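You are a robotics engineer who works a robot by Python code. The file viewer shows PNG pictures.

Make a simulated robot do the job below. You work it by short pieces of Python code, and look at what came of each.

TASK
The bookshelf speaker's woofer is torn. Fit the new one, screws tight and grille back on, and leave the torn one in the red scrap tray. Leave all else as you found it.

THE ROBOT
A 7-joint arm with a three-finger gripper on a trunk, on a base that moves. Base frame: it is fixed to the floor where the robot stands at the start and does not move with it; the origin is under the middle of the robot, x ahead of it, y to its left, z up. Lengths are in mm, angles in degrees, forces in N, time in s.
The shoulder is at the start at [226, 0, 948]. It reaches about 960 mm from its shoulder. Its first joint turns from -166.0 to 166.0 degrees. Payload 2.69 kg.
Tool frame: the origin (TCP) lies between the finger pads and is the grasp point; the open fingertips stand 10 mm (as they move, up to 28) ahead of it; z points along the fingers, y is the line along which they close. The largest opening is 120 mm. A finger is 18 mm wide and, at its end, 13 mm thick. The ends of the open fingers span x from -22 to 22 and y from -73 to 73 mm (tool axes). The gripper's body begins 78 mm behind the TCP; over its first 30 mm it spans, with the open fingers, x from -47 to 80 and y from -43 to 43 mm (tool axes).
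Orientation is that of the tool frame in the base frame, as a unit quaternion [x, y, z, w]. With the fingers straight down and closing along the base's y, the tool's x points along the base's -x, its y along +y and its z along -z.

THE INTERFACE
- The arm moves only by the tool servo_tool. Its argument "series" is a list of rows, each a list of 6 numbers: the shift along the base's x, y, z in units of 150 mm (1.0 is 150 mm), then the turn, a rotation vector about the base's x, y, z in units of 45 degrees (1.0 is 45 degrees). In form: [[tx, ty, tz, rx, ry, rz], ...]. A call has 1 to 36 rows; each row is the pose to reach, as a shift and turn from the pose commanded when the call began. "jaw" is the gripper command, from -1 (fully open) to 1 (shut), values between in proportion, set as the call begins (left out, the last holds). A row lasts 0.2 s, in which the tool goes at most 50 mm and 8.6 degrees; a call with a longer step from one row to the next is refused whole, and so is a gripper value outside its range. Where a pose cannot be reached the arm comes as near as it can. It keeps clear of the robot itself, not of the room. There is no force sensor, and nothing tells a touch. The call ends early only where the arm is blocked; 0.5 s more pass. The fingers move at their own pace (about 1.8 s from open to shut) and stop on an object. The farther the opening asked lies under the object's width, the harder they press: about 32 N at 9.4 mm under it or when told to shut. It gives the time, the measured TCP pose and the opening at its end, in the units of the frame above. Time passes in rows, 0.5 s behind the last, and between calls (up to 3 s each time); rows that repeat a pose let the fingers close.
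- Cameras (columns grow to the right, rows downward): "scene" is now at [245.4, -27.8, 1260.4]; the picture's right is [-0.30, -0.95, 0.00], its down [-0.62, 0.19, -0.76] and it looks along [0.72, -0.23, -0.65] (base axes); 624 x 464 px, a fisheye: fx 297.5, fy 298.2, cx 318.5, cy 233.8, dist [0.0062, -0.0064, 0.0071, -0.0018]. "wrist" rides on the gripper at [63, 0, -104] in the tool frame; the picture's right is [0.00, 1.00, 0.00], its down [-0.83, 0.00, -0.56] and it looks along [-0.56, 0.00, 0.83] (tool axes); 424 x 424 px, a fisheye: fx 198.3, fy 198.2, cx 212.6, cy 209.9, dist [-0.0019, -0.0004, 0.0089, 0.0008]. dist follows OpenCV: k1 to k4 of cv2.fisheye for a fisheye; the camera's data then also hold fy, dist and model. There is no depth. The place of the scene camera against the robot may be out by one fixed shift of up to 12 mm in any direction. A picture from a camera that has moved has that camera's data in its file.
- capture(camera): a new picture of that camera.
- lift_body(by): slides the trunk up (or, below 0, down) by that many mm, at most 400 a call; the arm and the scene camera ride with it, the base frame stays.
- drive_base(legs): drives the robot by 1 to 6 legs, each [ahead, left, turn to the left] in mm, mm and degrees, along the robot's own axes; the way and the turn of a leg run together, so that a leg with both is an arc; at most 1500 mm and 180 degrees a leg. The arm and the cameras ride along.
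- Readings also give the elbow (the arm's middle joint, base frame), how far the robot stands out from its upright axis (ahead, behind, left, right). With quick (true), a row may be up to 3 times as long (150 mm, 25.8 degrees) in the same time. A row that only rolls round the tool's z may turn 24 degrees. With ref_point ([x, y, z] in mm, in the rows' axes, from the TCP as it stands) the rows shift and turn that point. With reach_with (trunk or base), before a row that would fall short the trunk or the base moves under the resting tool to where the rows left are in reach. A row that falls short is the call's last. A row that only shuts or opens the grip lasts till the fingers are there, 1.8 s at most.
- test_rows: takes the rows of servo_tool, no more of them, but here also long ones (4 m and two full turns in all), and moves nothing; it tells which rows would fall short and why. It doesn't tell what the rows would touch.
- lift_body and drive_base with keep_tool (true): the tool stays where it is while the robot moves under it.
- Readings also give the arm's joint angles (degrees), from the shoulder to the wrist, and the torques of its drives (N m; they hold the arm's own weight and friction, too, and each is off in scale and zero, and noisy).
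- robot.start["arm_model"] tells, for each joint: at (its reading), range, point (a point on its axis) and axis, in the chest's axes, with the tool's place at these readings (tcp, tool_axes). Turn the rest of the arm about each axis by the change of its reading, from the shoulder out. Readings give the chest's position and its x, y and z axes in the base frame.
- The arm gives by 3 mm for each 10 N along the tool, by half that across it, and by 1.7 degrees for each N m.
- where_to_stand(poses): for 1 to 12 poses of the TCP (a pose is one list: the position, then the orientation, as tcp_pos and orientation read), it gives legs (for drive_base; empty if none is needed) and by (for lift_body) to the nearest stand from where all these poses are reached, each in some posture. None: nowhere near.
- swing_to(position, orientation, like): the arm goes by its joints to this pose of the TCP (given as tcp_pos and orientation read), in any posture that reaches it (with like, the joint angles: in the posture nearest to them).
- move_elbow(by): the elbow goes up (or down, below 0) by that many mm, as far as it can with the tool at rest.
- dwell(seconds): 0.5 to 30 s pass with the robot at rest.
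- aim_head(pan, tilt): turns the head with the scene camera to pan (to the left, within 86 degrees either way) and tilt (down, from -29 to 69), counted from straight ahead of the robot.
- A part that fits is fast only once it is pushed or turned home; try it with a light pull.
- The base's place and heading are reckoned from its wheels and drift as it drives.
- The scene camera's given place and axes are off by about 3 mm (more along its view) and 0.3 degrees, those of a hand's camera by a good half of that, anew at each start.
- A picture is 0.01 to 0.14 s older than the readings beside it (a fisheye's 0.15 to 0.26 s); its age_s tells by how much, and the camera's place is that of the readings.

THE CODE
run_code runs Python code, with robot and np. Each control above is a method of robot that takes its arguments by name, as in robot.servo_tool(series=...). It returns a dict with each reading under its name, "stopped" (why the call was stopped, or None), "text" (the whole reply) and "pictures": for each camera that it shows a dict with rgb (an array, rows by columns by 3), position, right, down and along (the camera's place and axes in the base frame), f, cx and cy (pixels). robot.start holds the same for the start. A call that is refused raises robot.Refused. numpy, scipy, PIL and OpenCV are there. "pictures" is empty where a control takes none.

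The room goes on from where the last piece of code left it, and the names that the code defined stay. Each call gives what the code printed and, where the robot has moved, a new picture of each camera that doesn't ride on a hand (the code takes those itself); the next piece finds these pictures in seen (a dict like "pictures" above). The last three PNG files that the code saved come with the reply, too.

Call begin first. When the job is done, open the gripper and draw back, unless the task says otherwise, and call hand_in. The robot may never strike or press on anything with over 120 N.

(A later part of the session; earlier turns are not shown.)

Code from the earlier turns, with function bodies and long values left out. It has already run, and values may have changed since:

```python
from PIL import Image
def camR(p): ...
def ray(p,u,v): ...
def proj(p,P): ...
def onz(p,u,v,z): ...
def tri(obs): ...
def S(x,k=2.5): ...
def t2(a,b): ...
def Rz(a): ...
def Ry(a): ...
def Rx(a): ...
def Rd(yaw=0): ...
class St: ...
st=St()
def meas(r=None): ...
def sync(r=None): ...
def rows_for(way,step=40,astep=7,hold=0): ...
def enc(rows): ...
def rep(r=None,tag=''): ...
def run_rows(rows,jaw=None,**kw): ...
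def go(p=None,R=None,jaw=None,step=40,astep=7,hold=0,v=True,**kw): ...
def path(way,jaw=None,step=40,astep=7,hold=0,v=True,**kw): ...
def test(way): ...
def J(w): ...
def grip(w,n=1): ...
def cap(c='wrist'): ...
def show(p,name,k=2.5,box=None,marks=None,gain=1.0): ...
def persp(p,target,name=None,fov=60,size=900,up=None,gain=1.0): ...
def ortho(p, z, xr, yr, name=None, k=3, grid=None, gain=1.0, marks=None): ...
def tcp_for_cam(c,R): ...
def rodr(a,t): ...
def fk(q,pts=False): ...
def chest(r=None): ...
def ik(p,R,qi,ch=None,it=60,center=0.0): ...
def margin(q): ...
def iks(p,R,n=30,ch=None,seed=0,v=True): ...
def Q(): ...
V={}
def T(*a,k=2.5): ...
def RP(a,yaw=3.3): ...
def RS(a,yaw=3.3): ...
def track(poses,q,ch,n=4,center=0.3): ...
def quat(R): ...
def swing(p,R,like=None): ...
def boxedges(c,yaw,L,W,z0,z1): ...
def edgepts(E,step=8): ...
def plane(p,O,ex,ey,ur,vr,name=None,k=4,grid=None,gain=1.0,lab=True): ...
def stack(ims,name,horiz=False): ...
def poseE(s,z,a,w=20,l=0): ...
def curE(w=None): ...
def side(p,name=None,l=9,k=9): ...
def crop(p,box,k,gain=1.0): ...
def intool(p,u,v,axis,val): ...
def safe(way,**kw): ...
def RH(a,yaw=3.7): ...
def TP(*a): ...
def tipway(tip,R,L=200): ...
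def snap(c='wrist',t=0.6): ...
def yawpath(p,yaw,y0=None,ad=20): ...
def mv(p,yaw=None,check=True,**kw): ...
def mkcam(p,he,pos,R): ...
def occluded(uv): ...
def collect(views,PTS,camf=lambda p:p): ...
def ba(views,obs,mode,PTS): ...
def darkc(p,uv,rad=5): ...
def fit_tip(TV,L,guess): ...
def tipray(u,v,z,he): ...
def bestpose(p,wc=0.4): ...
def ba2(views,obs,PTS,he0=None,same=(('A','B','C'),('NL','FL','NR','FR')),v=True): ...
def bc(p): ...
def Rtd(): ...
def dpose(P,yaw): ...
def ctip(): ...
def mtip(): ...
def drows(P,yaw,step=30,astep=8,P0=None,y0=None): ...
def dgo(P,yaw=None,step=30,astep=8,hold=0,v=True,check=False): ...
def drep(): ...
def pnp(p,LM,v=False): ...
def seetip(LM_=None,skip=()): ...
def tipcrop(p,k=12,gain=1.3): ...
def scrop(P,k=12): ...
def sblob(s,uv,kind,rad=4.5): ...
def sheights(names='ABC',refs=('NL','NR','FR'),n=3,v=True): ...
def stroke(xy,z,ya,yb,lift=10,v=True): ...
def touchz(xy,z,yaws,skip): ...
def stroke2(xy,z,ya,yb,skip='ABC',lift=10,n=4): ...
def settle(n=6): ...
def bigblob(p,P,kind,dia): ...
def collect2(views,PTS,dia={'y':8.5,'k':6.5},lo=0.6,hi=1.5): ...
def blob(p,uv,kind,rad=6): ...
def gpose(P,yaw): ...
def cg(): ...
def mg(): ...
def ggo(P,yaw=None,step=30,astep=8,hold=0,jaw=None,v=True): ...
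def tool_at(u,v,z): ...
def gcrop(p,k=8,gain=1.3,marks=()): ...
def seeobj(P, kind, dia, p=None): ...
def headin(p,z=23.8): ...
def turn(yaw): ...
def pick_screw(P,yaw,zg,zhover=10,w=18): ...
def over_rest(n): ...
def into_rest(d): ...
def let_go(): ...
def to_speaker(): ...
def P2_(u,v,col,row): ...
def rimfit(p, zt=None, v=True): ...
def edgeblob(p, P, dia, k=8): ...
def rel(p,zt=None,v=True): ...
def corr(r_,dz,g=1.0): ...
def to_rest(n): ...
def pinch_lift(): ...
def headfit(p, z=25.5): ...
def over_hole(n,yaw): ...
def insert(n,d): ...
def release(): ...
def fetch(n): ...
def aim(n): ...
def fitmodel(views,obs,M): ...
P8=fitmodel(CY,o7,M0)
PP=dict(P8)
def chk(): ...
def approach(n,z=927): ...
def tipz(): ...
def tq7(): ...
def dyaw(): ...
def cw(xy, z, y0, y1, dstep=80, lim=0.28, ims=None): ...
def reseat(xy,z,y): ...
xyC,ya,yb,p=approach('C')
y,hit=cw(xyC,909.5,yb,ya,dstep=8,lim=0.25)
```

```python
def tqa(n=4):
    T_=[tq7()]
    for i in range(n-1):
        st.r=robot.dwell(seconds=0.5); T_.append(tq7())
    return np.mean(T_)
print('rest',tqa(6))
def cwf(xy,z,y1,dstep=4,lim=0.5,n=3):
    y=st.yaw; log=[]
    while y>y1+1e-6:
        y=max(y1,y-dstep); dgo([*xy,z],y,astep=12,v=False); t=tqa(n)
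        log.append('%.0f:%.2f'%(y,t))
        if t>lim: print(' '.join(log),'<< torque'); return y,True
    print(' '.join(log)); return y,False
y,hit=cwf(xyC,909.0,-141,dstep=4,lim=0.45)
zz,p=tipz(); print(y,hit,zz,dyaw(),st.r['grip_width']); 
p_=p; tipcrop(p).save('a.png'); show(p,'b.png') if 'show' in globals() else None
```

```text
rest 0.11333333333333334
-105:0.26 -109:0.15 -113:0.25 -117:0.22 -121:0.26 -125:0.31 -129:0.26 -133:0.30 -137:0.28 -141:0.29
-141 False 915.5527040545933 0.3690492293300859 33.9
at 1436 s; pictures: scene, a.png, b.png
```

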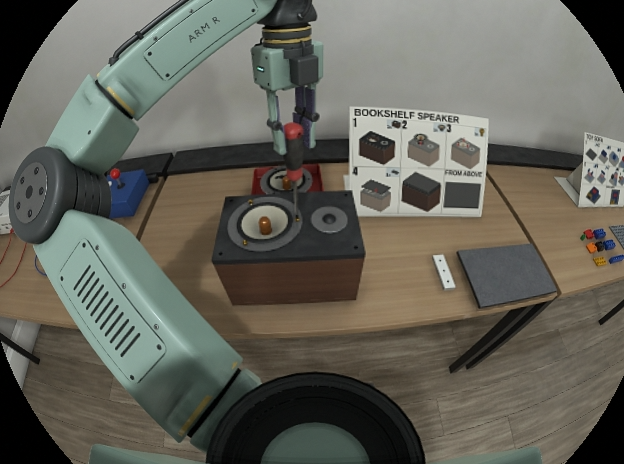

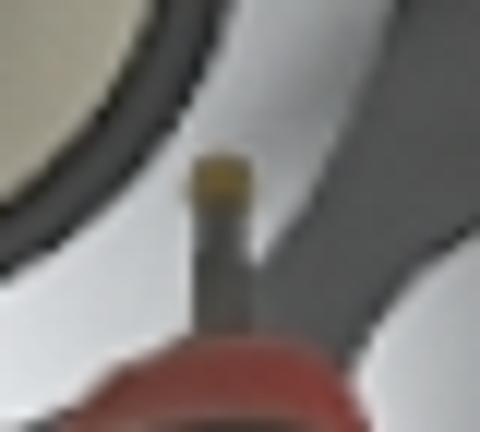

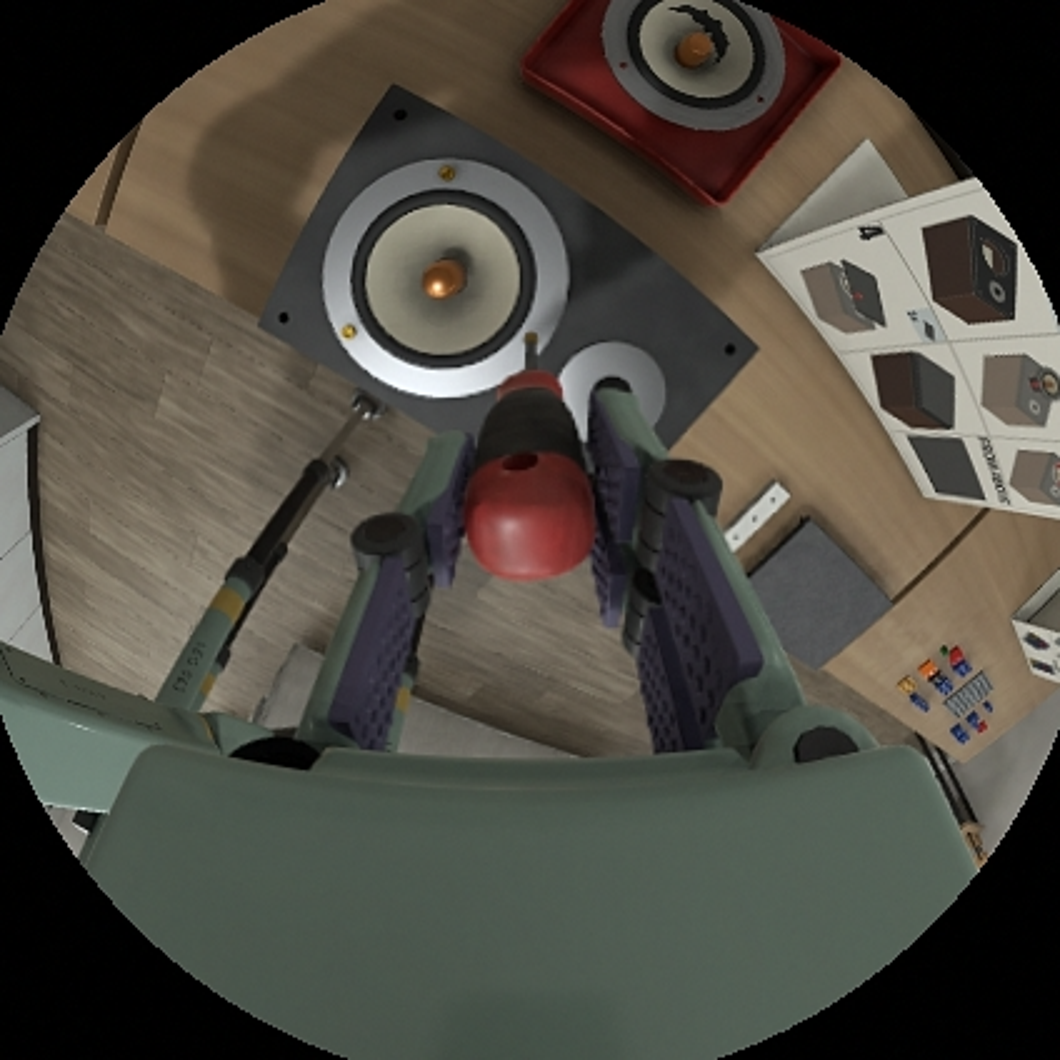

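```python
y,hit=cwf(xyC,908.0,ya,dstep=4,lim=0.52)
zz,p=tipz(); print(y,hit,zz,dyaw(),st.r['grip_width']); 
stack([crop(q_,(170,125,260,245),5,1.3) for q_ in (p_,p)],'a.png',True)
```

```text
-145:0.29 -149:0.31 -153:0.31 -157:0.28 -161:0.31 -165:0.26 -169:0.29 -173:0.36 -177:0.39 -181:0.37 -185:0.40 -189:0.45 -193:0.40 -197:0.48 -201:0.43 -205:0.41 -205:0.33
-205.2 False 914.8735001540157 0.6020458944862502 33.9
at 1464 s; pictures: scene, a.png
```

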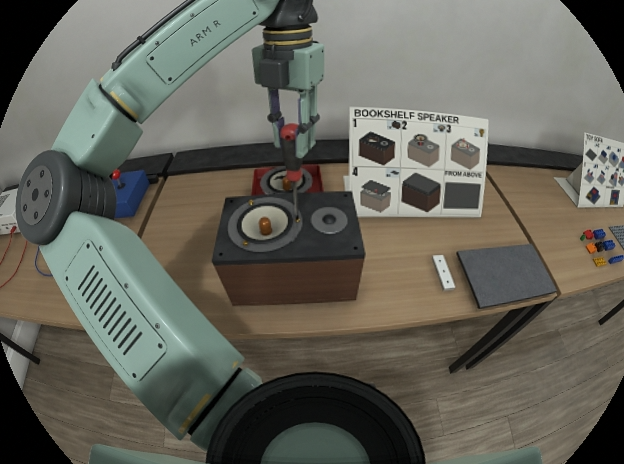

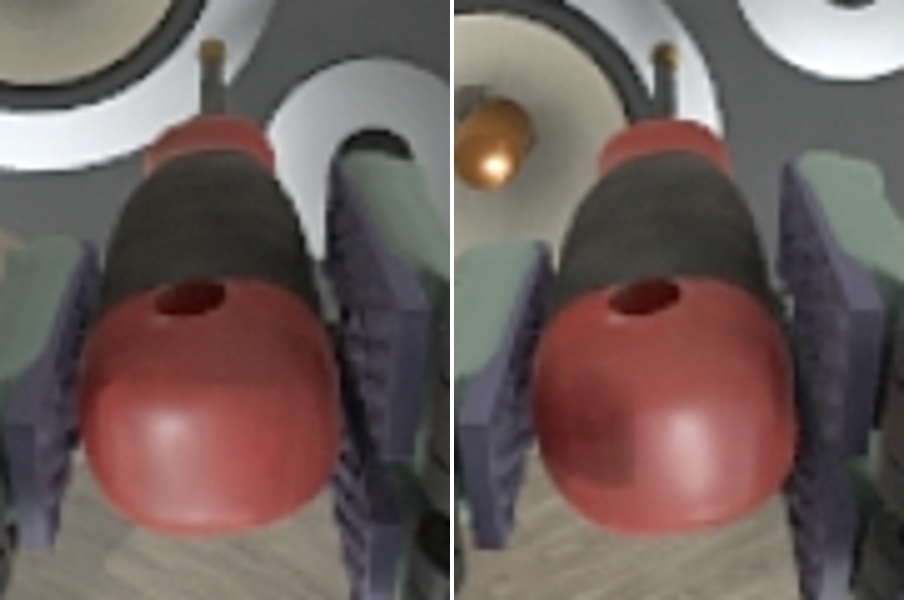

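```python
dgo([*xyC,908.0],ya+3,v=False)
reseat(xyC,908.0,yb); print('seated z',tipz()[0], tqa(4))
y,hit=cwf(xyC,908.0,yb-120,dstep=4,lim=0.6)
zz,p=tipz(); print(y,hit,zz,dyaw(),st.r['grip_width']); 
stack([crop(q_,(170,125,260,245),5,1.3) for q_ in (p_,p)],'a.png',True)
```

```text
seated z 915.1983410594166 0.0575
111:0.11 107:0.11 103:0.09 99:0.09 95:0.06 91:0.12 87:0.05 83:0.05 79:-0.15 75:0.14 71:0.32 67:0.40 63:0.42 59:0.50 55:0.36 51:0.44 47:0.49 43:0.53 39:0.59 35:0.59 31:0.48 27:0.63 << torque
26.799999999999997 True 914.6100107591897 0.49528286001334487 33.6
at 1510 s; pictures: scene, a.png
```

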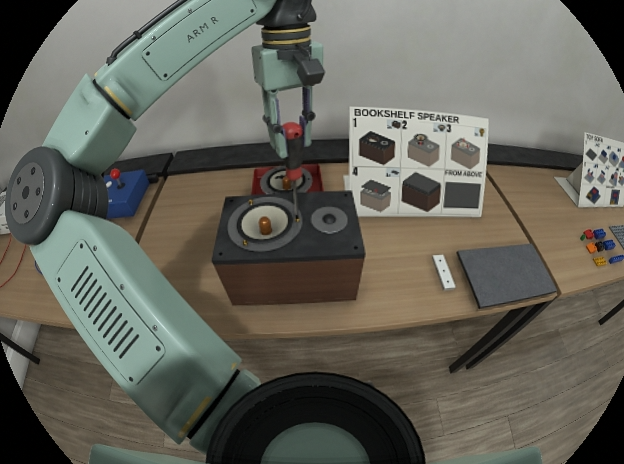

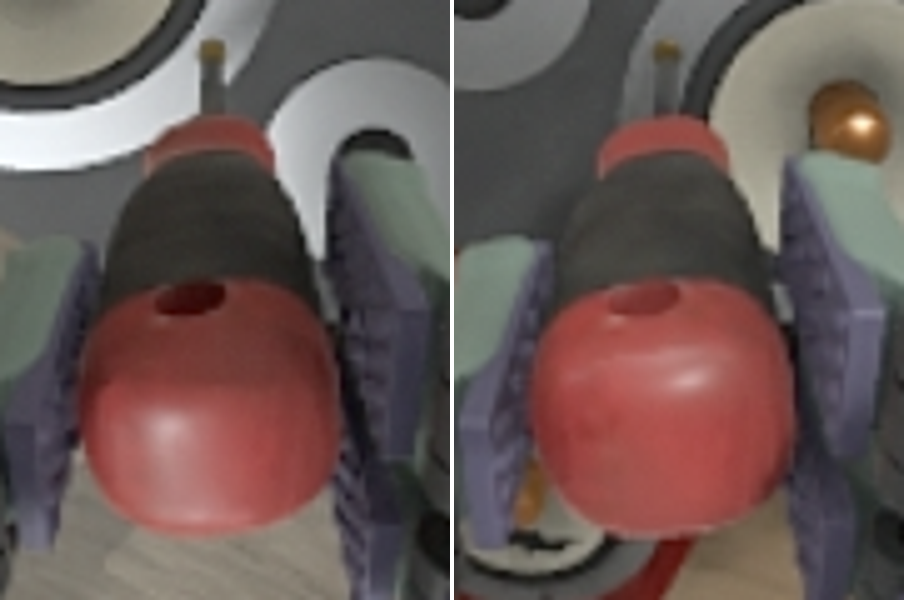

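```python
dgo([*xyC,906.5],step=1,v=False)
y,hit=cwf(xyC,906.5,st.yaw-72,dstep=4,lim=0.78)
zz,p=tipz(); print(y,hit,zz,dyaw(),st.r['grip_width']); 
stack([crop(q_,(170,125,260,245),5,1.3) for q_ in (p_,p)],'a.png',True)
```

```text
23:0.60 19:0.62 15:0.69 11:0.39 7:0.68 3:0.64 -1:0.72 -5:0.68 -9:0.72 -13:1.01 << torque
-13.200000000000003 True 914.2805108041855 1.380243199856813 33.6
at 1527 s; pictures: scene, a.png
```

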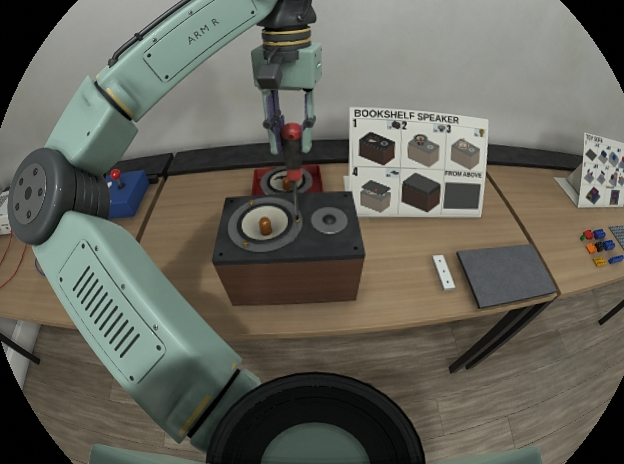

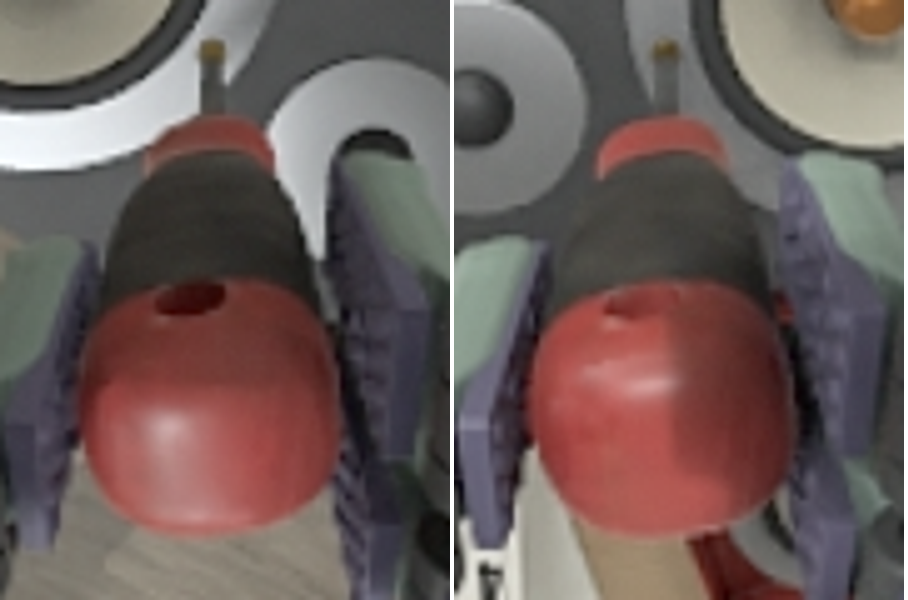

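```python
dgo([*xyC,906.5],st.yaw+2.5,v=False); print(tqa(3))
dgo([*xyC,927.5],step=4,v=False); 
xyB,ya,yb,p=approach('B')
print(xyB,ya,yb); sheights()
stack([crop(q_,(170,125,260,245),5,1.3) for q_ in (p_,p)],'a.png',True)
```

```text
0.03333333333333333
seen tip [865.27 -74.47 926.68] minus cmd [ 0.77  1.11 -0.32] ['NR', 'FR']
yaw range -189.7 130.3 corr [-0.77 -1.11] [ -66.1  121.7   73.7   83.  -120.8 -107.5 -156.1]
[864.03 -76.25] -189.7 130.3
heights {'A': np.float64(3.6), 'B': np.float64(3.3), 'C': np.float64(0.4)} d [-1.31 -4.26]
at 1538 s; pictures: scene, a.png
```

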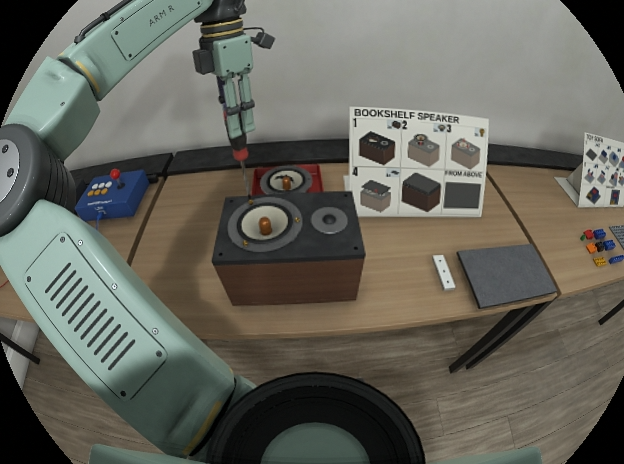

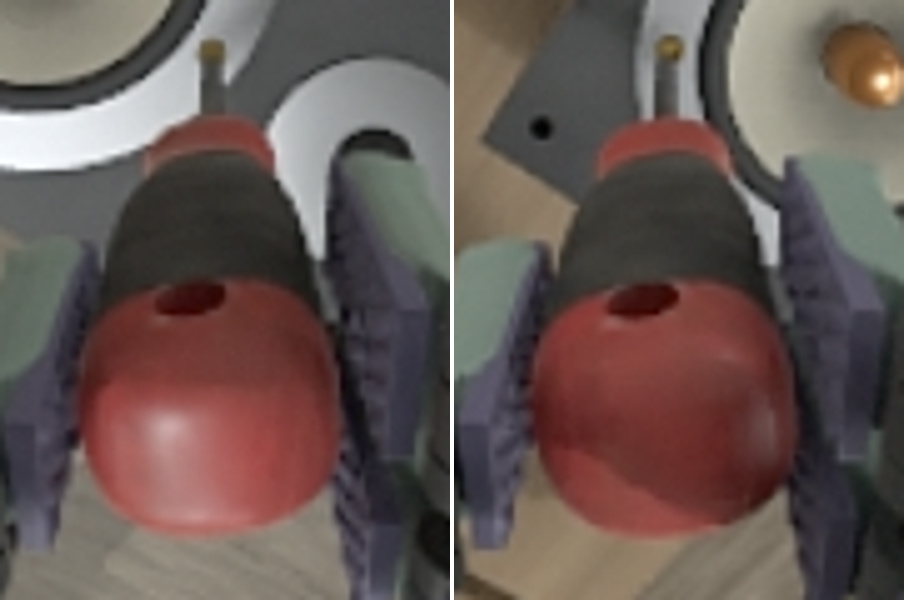

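```python
dgo([*xyB,927],step=2,hold=2,v=False); pa=seetip(skip='ABC')
dgo([*xyB,923.5],step=2,hold=2,v=False); pb=seetip(skip='ABC')
stack([tipcrop(q_) for q_ in (p_,pa,pb)],'a.png',True)
```

```text
seen tip [864.38 -75.51 926.43] minus cmd [ 0.35  0.74 -0.57] ['NR', 'FR']
seen tip [864.59 -75.62 923.22] minus cmd [ 0.56  0.64 -0.28] ['NR', 'FR']
at 1541 s; pictures: scene, a.png
```

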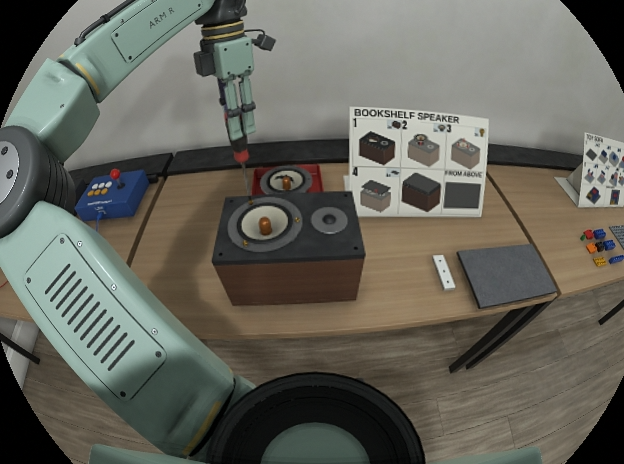

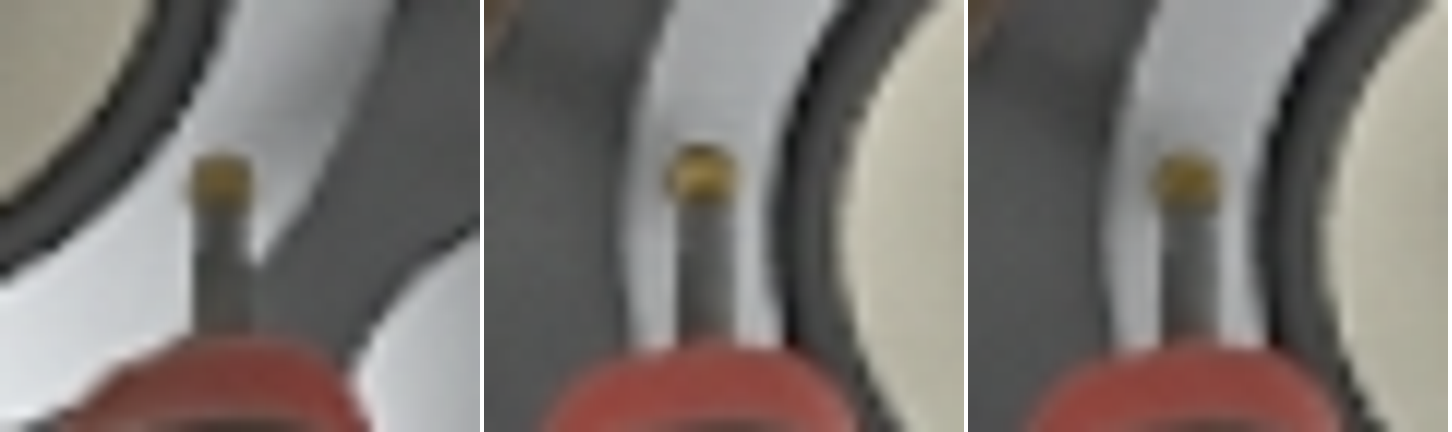

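```python
xyB=xyB+0.3*(np.array(P8['B'][:2])-xyB)
dgo([*xyB,915.5],step=2,hold=1,v=False); print('seated z',tipz()[0], tq7())
ims=[]
y,hit=cw(xyB,915.5,yb,ya,dstep=80,ims=ims)
if not hit:
    reseat(xyB,915,yb); print('seated z',tipz()[0], tq7())
    y,hit=cw(xyB,915,yb,ya,dstep=80,ims=ims)
stack([stack(ims[:4],None,True),stack(ims[4:],None,True)],'a.png')
```

```text
seated z 918.1761648369347 0.06
50:0.04 z918.0 -30:0.07 z917.7 -110:0.06 z916.9 -190:0.10 z917.5
seated z 917.3239367711735 0.09
50:0.03 z917.4 -30:-0.05 z917.4 -110:0.05 z916.2 -190:0.07 z916.9
at 1568 s; pictures: scene, a.png
```

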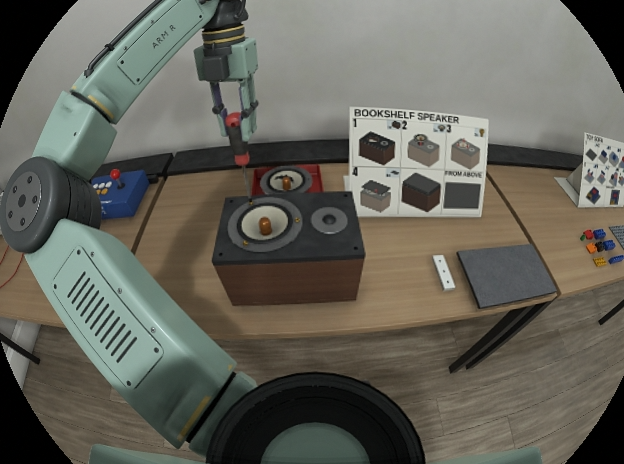

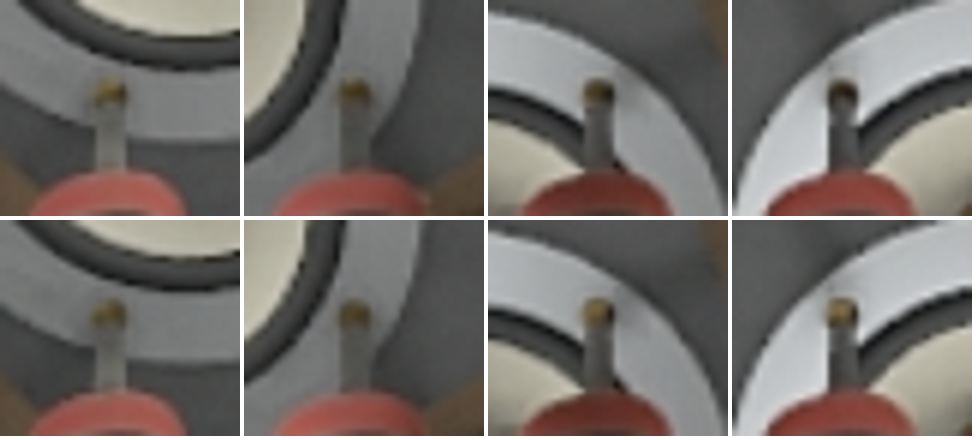

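```python
for z in [914,913,912,910.5]:
    reseat(xyB,z,yb); print('seated z',tipz()[0], tq7())
    y,hit=cw(xyB,z,yb,ya,dstep=32,lim=0.25)
    print('   end',y,hit,tipz()[0])
    if hit: break
```

```text
seated z 917.1121328152012 0.06
98:0.07 66:0.05 34:0.11 2:0.04 -30:0.10 -62:0.09 -94:0.08 -126:0.17 -158:0.00 -190:0.17
   end -189.7 False 915.9906288513641
seated z 916.4040691615633 0.09
98:0.08 66:0.03 34:0.08 2:0.09 -30:-0.02 -62:0.13 -94:0.09 -126:-0.04 -158:0.10 -190:0.13
   end -189.7 False 915.6402641933346
seated z 915.562675966375 0.07
98:0.10 66:0.13 34:0.07 2:0.03 -30:0.13 -62:0.12 -94:0.13 -126:0.12 -158:0.13 -190:0.05
   end -189.7 False 914.8897322949616
seated z 914.3026189053315 0.05
98:0.03 66:0.08 34:0.16 2:0.12 -30:0.20 -62:0.27 -94:0.38 << torque
   end -93.69999999999999 True 913.3974047529542
at 1639 s; pictures: scene
```

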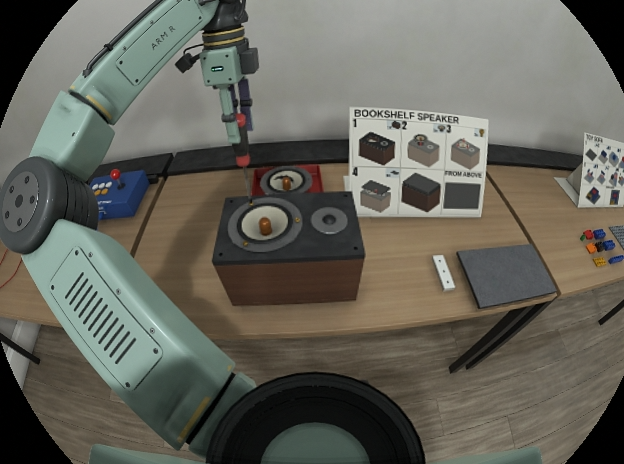

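```python
def finish(xy,z,ya,yb,lim=0.82):
    dgo([*xy,z],step=1,v=False)
    y,hit=cwf(xy,z,ya,dstep=4,lim=lim,n=2)
    if not hit:
        dgo([*xy,z],st.yaw+3,v=False)
        reseat(xy,z,yb); print('seated z',tipz()[0], tqa(2))
        y,hit=cwf(xy,z,yb-200,dstep=4,lim=lim,n=2)
    t=tqa(4); zz,p=tipz(); print('end',y,hit,'tq',t,'z',zz,'dyaw',dyaw(),st.r['grip_width'])
    return p
p=finish(xyB,906,ya,yb)
stack([crop(q_,(170,125,260,245),5,1.3) for q_ in (p_,p)],'a.png',True)
```

```text
-98:0.29 -102:0.28 -106:0.31 -110:0.37 -114:0.33 -118:0.32 -122:0.32 -126:0.36 -130:0.44 -134:0.42 -138:0.46 -142:0.45 -146:0.38 -150:0.50 -154:0.45 -158:0.54 -162:0.43 -166:0.43 -170:0.46 -174:0.57 -178:0.57 -182:0.57 -186:0.62 -190:0.51
seated z 913.2734466398683 0.105
126:0.10 122:0.10 118:0.07 114:0.12 110:0.08 106:0.08 102:0.07 98:0.06 94:0.04 90:0.14 86:0.14 82:0.19 78:0.61 74:0.53 70:0.60 66:0.67 62:0.68 58:0.72 54:0.71 50:0.69 46:0.78 42:0.79 38:0.78 34:1.00 << torque
end 34.30000000000001 True tq 0.8800000000000001 z 913.2310193130597 dyaw 1.338245721475646 33.8
at 1704 s; pictures: scene, a.png
```

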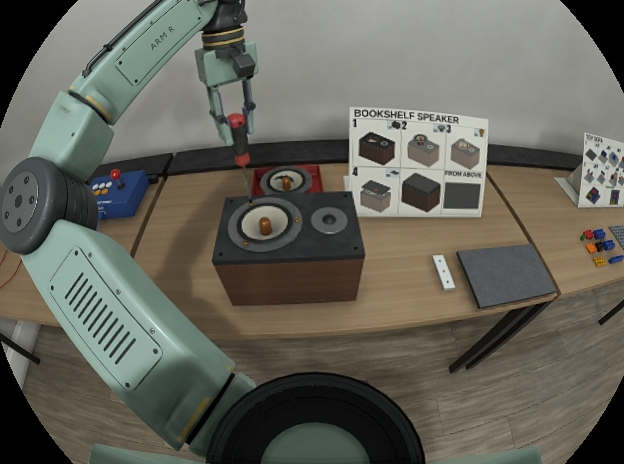

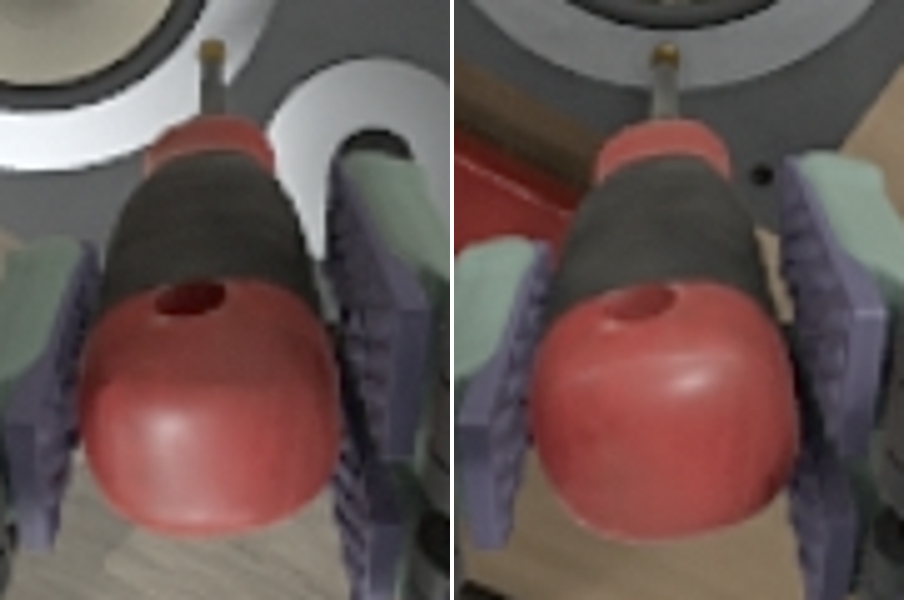

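```python
dgo([*xyB,906],st.yaw+2.5,v=False); print(tqa(3))
dgo([*xyB,927.5],step=4,v=False)
xyA,ya,yb,p=approach('A')
print(xyA,ya,yb); sheights()
dgo([*xyA,927],step=2,hold=2,v=False); pa=seetip(skip='ABC')
dgo([*xyA,923.5],step=2,hold=2,v=False); pb=seetip(skip='ABC')
stack([tipcrop(q_) for q_ in (p,pa,pb)],'a.png',True)
```

```text
0.12333333333333334
seen tip [753.96 -83.22 926.26] minus cmd [ 0.8   0.19 -0.74] ['FL', 'NR']
yaw range -198.9 121.1 corr [-0.8  -0.19] [ -79.9  114.3   56.8  103.9 -124.  -112.7 -158.9]
[752.69 -83.53] -198.9 121.1
heights {'A': np.float64(3.4), 'B': np.float64(-0.2), 'C': np.float64(0.4)} d [-1.25 -4.2 ]
seen tip [753.19 -83.27 926.  ] minus cmd [ 0.51  0.26 -1.  ] ['FL', 'NR']
seen tip [753.13 -83.44 922.87] minus cmd [ 0.44  0.09 -0.63] ['FL', 'NR']
at 1718 s; pictures: scene, a.png
```

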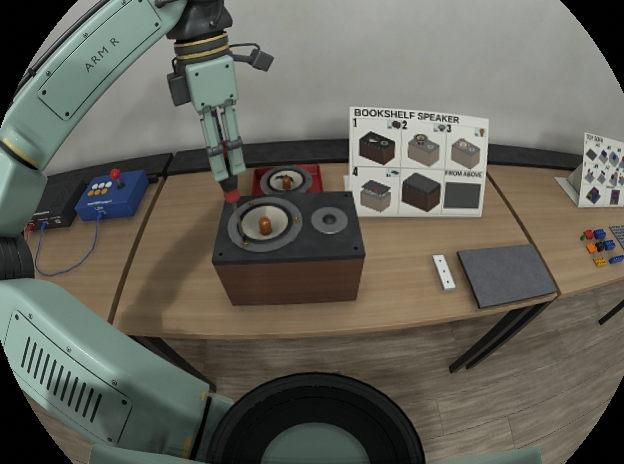

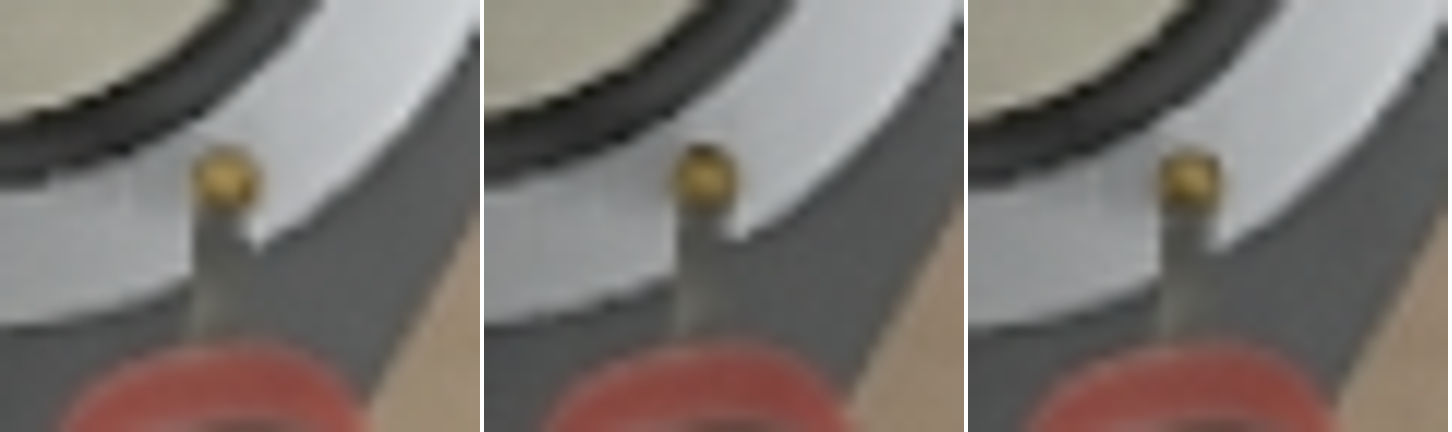

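```python
dgo([*xyA,914.5],step=2,hold=1,v=False); print('seated z',tipz()[0], tq7())
ims=[]
y,hit=cw(xyA,914.5,yb,ya,dstep=80,ims=ims)
for z in [914,913.5,912.5,911.5,910]:
    if hit: break
    reseat(xyA,z,yb); print('seated z',tipz()[0], tq7())
    y,hit=cw(xyA,z,yb,ya,dstep=32,lim=0.25)
    print('   end',y,hit,tipz()[0])
stack(ims[:4],'a.png',True)
```

```text
seated z 917.5557702280158 0.08
41:0.12 z918.1 -39:0.08 z917.5 -119:0.01 z916.8 -199:0.04 z916.7
seated z 916.7414922479876 0.02
89:0.07 57:0.12 25:0.11 -7:0.15 -39:0.01 -71:0.08 -103:0.08 -135:0.05 -167:0.09 -199:0.10
   end -198.9 False 916.3263931262162
seated z 916.552152699102 0.1
89:0.12 57:0.06 25:0.11 -7:0.06 -39:0.09 -71:0.15 -103:0.00 -135:0.09 -167:0.16 -199:0.13
   end -198.9 False 915.4223237964593
seated z 915.642521295904 0.1
89:0.06 57:0.14 25:0.15 -7:0.15 -39:0.00 -71:0.15 -103:0.02 -135:0.09 -167:0.08 -199:0.08
   end -198.9 False 914.7643393284881
seated z 915.1578238286961 0.1
89:0.11 57:0.07 25:0.06 -7:0.12 -39:0.05 -71:0.14 -103:0.11 -135:0.08 -167:0.03 -199:0.16
   end -198.9 False 914.0562784689932
seated z 914.5520860419841 0.09
89:0.17 57:0.02 25:0.11 -7:0.11 -39:0.08 -71:0.12 -103:0.16 -135:0.31 << torque
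   end -134.9 True 913.833331592024
at 1819 s; pictures: scene, a.png
```

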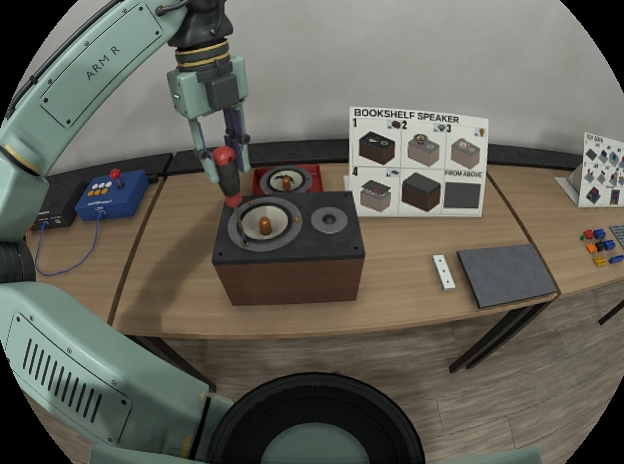

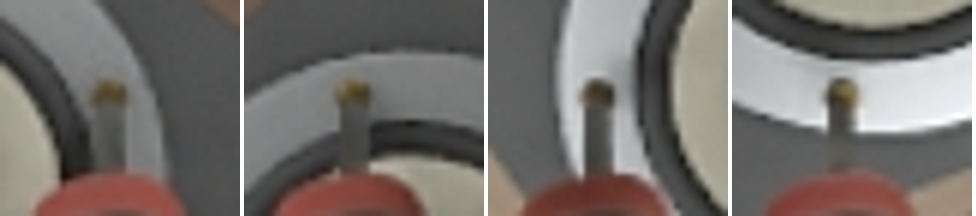

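```python
def finish(xy,z,ya,yb,lim=0.86):
    dgo([*xy,z],step=1,v=False)
    y,hit=cwf(xy,z,ya,dstep=4,lim=lim,n=2)
    if not hit:
        dgo([*xy,z],st.yaw+3,v=False)
        reseat(xy,z,yb); print('seated z',tipz()[0], tqa(2))
        y,hit=cwf(xy,z,yb-260,dstep=4,lim=lim,n=2)
    t=tqa(4); zz,p=tipz(); print('end',y,hit,'tq',t,'z',zz,'dyaw',dyaw(),st.r['grip_width'])
    return p
p=finish(xyA,906,ya,yb)
stack([crop(q_,(170,125,260,245),5,1.3) for q_ in (p_,p)],'a.png',True)
```

```text
-139:0.30 -143:0.28 -147:0.29 -151:0.32 -155:0.25 -159:0.24 -163:0.33 -167:0.38 -171:0.34 -175:0.38 -179:0.36 -183:0.35 -187:0.42 -191:0.34 -195:0.43 -199:0.44
seated z 913.5988718449195 0.05500000000000001
117:0.08 113:0.08 109:0.09 105:0.10 101:0.02 97:0.04 93:0.05 89:0.02 85:-0.00 81:0.16 77:0.15 73:0.29 69:0.42 65:0.42 61:0.48 57:0.52 53:0.56 49:0.51 45:0.50 41:0.52 37:0.61 33:0.59 29:0.56 25:0.46 21:0.60 17:0.56 13:0.59 9:0.45 5:0.69 1:0.70 -3:0.66 -7:0.72 -11:0.69 -15:0.72 -19:0.81 -23:0.74 -27:0.81 -31:0.73 -35:0.74 -39:0.64 -43:0.67 -47:0.90 << torque
end -46.900000000000006 True tq 0.7675 z 909.7267199892052 dyaw 1.255275295895445 33.3
at 1895 s; pictures: scene, a.png
```

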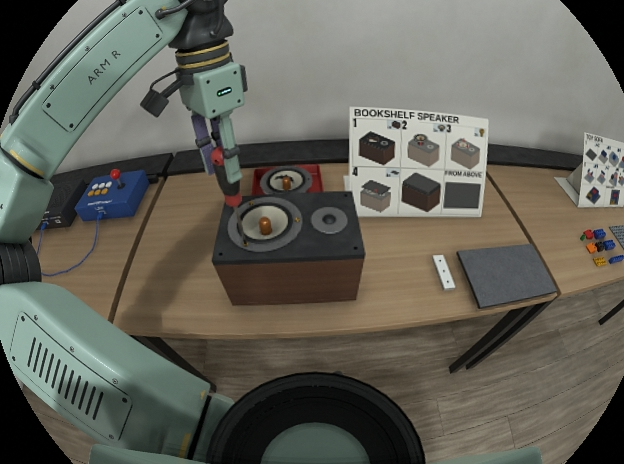

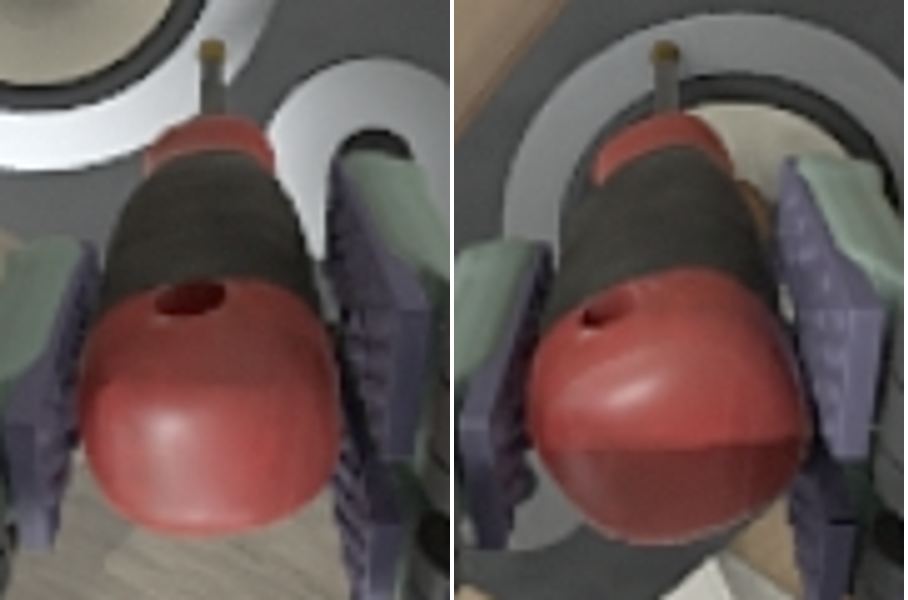

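```python
ps=[p]
for i in range(3):
    dgo([*xyA,905.5],st.yaw-4,astep=12,v=False); t0=tq7(); t=tqa(3); zz,q_=tipz(); ps.append(q_)
    print(st.yaw,'tq',t0,t,'z',zz,'dyaw',dyaw(),st.r['grip_width'])
    if t>1.05: break
stack([crop(q_,(178,125,252,245),5,1.3) for q_ in ps],'a.png',True)
```

```text
-50.900000000000006 tq 0.83 0.7833333333333333 z 909.4101823343375 dyaw 1.3578084485874629 33.3
-54.900000000000006 tq 0.85 0.8066666666666666 z 909.1475643174962 dyaw 1.0011562703208787 33.3
-58.900000000000006 tq 1.01 0.9933333333333333 z 910.4220498814974 dyaw 1.5145839903094191 33.3
at 1901 s; pictures: scene, a.png
```

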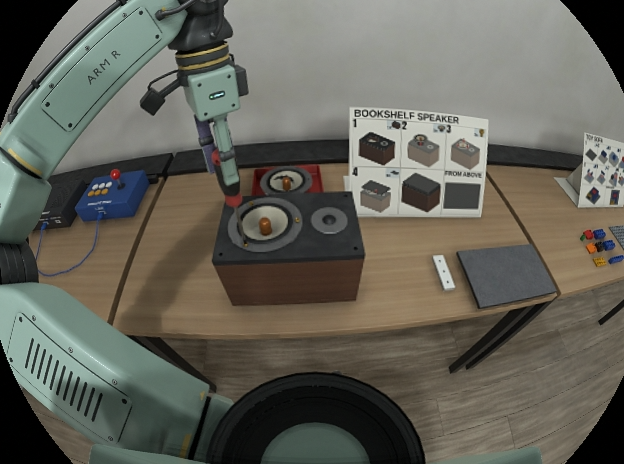

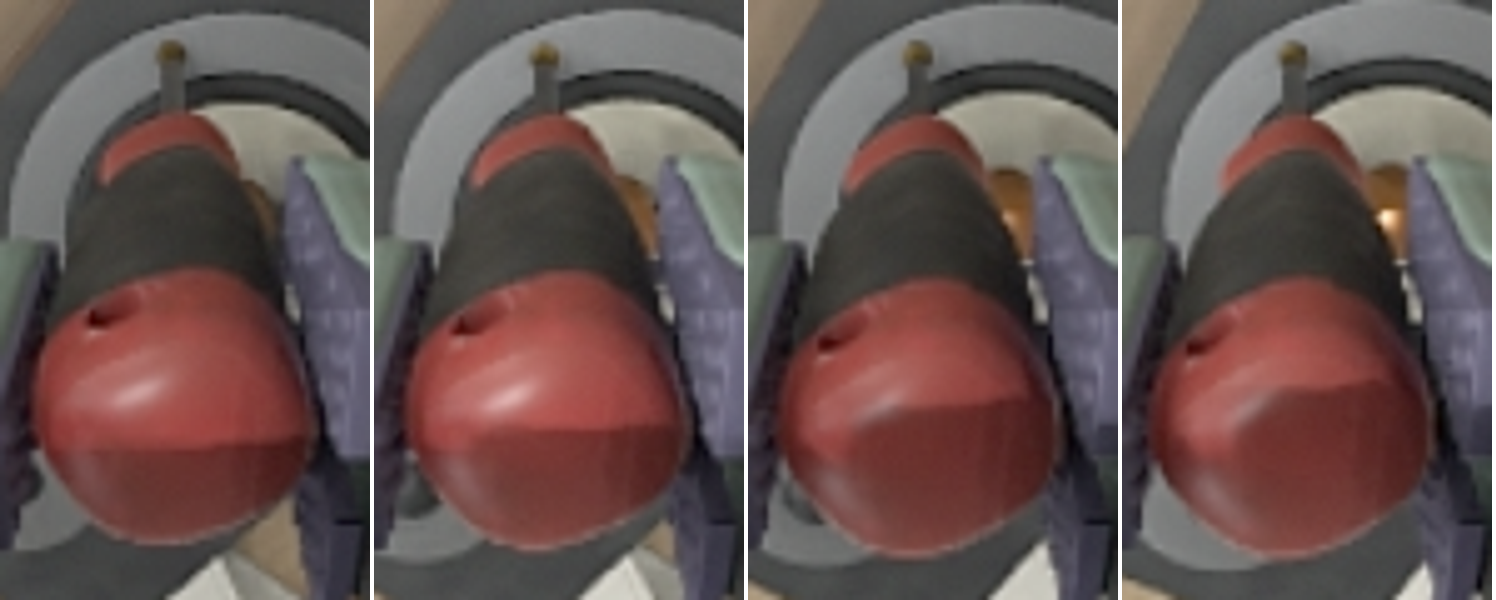

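```python
dgo([*xyA,905.5],st.yaw+2.0,v=False); print(tqa(3))
dgo([*xyA,915],step=2,v=False); dgo([*xyA,936],step=4,hold=1,v=False)
p=snap(); print(p['w'],Q()); V['drv_after']=p
sheights(n=5)
show(p,'a.png')
stack([scrop(PP[k]) for k in 'ABC'],'b.png',True)
```

```text
0.1466666666666667
33.3 [ -79.3  114.7   56.2  102.3 -124.7 -114.1   19.1]
heights {'A': np.float64(1.3), 'B': np.float64(0.0), 'C': np.float64(0.6)} d [-1.33 -4.12]
at 1906 s; pictures: scene, a.png, b.png
```

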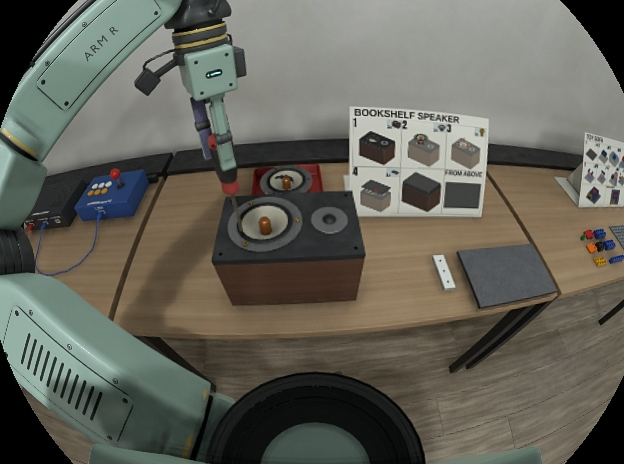

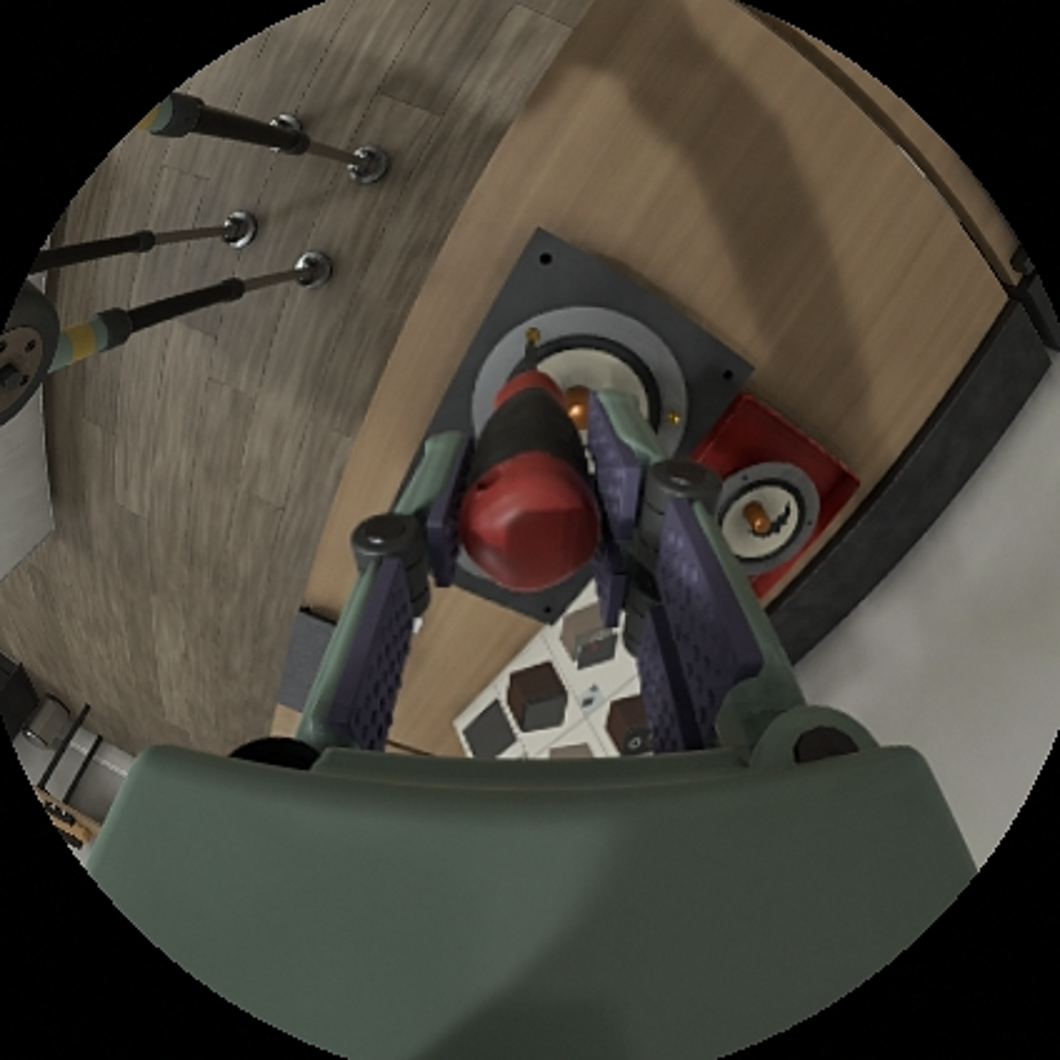

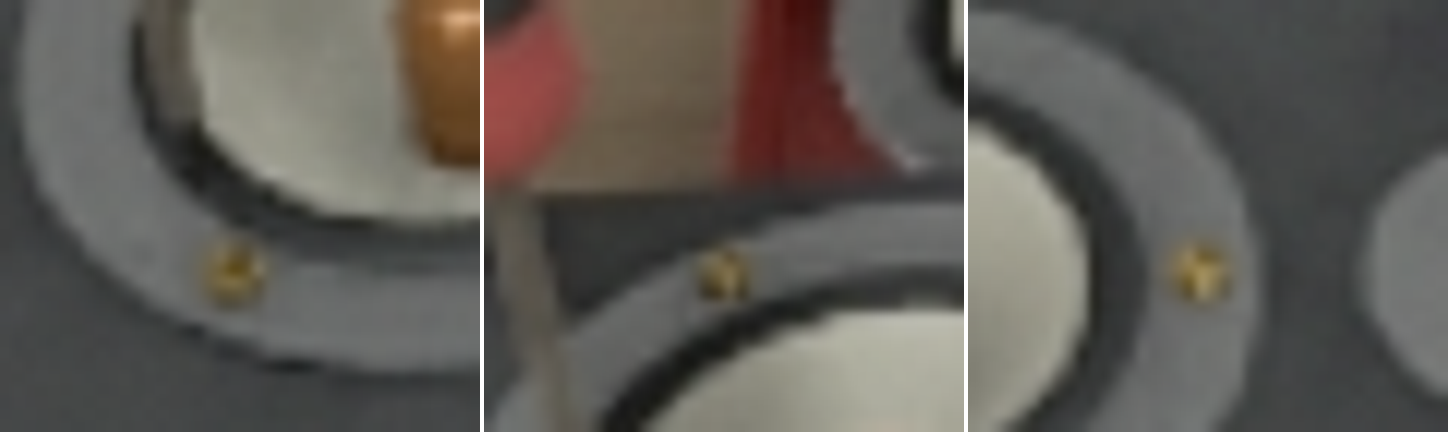

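```python
for k in ['s9','s10','s11','s12','t0','t1','t2','t3','t4','k1','u1','u2','u3','u4','u5','r7','r9','r10','r11','r12','f1','f2','f3','k2']:
    p=V[k]; print(k,p['tcp'],'z',np.round(p['R'][:,2],2),'x',np.round(p['R'][:,0],2),p['w'],p.get('q'))
ks=['r7','r9','r10','r11','r12','f1','f2','f3','k2']
ims=[Image.fromarray(V[k]['rgb']) for k in ks]
stack([stack(ims[i:i+3],None,True) for i in (0,3,6)],'a.png')
```

```text
s9 [608.3 116.6 758.3] z [ 1.    0.05 -0.07] x [0.07 0.   1.  ] 45.8 [-85.7  62.8 132.4 132.1  48.1 -63.3  83.2]
s10 [608.3 116.6 758.3] z [ 1.    0.06 -0.06] x [0.06 0.   1.  ] 33.5 [-85.7  62.8 132.4 132.1  48.1 -63.3  83.1]
s11 [608.2 116.4 776.2] z [ 1.    0.06 -0.07] x [0.07 0.   1.  ] 33.5 [-85.4  64.1 130.4 134.6  45.  -64.2  85.2]
s12 [740.3 130.9 999. ] z [ 0.01  0.   -1.  ] x [1.   0.05 0.01] 33.5 [ -37.8  103.7   77.6   66.5  -97.9 -106.4  146.1]
t0 [720.  131.2 943.2] z [ 0.  0. -1.] x [1.   0.05 0.  ] 33.5 [ -42.6   98.    78.8   77.5  -95.5 -102.6  141.1]
t1 [720.3 130.5 941.5] z [ 0.  0. -1.] x [1.   0.05 0.  ] 33.1 [ -42.6   97.9   78.8   77.7  -95.4 -102.6  141. ]
t2 [719.7 130.3 929.8] z [ 0.  0. -1.] x [1.   0.05 0.  ] 33.6 [ -43.1   98.1   80.1   78.4  -95.8 -101.1  140.9]
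t3 [719.9 130.4 927.8] z [ 0.  0. -1.] x [1.   0.05 0.  ] 32.3 [ -43.    97.5   79.8   78.4  -95.3 -101.4  140.9]
t4 [720.1 130.3 917.9] z [ 0.  0. -1.] x [1.   0.05 0.  ] 32.3 [-43.3  97.6  81.2  78.9 -95.7 -99.9 140.8]
k1 [ 804.5 -129.5 1127.3] z [ 0.  0. -1.] x [0. 1. 0.] 32.3 [ -68.4  115.9   60.8   97.1 -121.8 -112.3   48.4]
u1 [721.1 124.8 999.8] z [ 0.  0. -1.] x [1.   0.06 0.  ] 32.0 [ -40.4  103.8   77.2   72.8  -99.6 -106.   141.9]
u2 [631.1 114.4 769.8] z [ 0.99  0.06 -0.13] x [0.13 0.01 0.99] 32.0 [-80.   65.9 126.6 132.2  37.5 -65.8  85. ]
u3 [631.4 115.3 765.5] z [ 0.99  0.07 -0.13] x [0.13 0.01 0.99] 36.1 [-80.1  65.6 127.1 131.6  38.2 -65.6  84.5]
u4 [631.4 115.3 765.5] z [ 0.99  0.07 -0.13] x [0.13 0.01 0.99] 48.0 [-80.1  65.6 127.1 131.6  38.2 -65.6  84.5]
u5 [630.9 115.1 804.2] z [ 0.99  0.07 -0.13] x [0.13 0.01 0.99] 48.0 [-79.6  68.3 122.8 136.   32.3 -67.6  87.6]
r7 [653.5 120.5 849.4] z [ 0.  0. -1.] x [1.   0.06 0.  ] 56.5 [-51.6  94.   86.6  97.2 -94.3 -92.8 131. ]
r9 [606.7 120.3 759.8] z [ 1.    0.06 -0.07] x [0.07 0.   1.  ] 46.4 [-83.3  65.6 132.  132.8  46.5 -66.3  81.5]
r10 [606.6 120.2 759.9] z [ 1.    0.07 -0.07] x [0.07 0.   1.  ] 33.9 [-83.3  65.6 132.  132.7  46.5 -66.2  81.5]
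r11 [605.9 118.8 772.2] z [ 1.    0.07 -0.07] x [0.07 0.   1.  ] 33.9 [-83.3  66.7 130.5 134.7  44.1 -66.8  82.9]
r12 [718.8 130.1 932.8] z [ 0. -0. -1.] x [1.   0.05 0.  ] 33.9 [-42.6 100.6  82.1  76.7 -98.6 -99.8 142. ]
f1 [789.7 148.6 900.7] z [-0. -0. -1.] x [ 1.    0.05 -0.  ] 74.9 [-32.4  99.3  89.1  54.7 -97.2 -96.  154.5]
f2 [872.7 168.4 839.7] z [ 0. -0. -1.] x [-0.97 -0.23  0.  ] 56.3 [ -37.3  100.    99.2   62.5 -103.3  -86.6  -37.1]
f3 [660.7 118.9 831. ] z [ 0.  0. -1.] x [1.   0.06 0.  ] 33.9 [-50.9  92.8  88.   96.2 -92.9 -91.6 131.4]
k2 [ 799.4 -229.6 1134.5] z [-0.  0. -1.] x [0. 1. 0.] 33.9 [ -58.2  121.4   62.    97.5 -127.  -109.4   36.6]
at 1906 s; pictures: a.png
```

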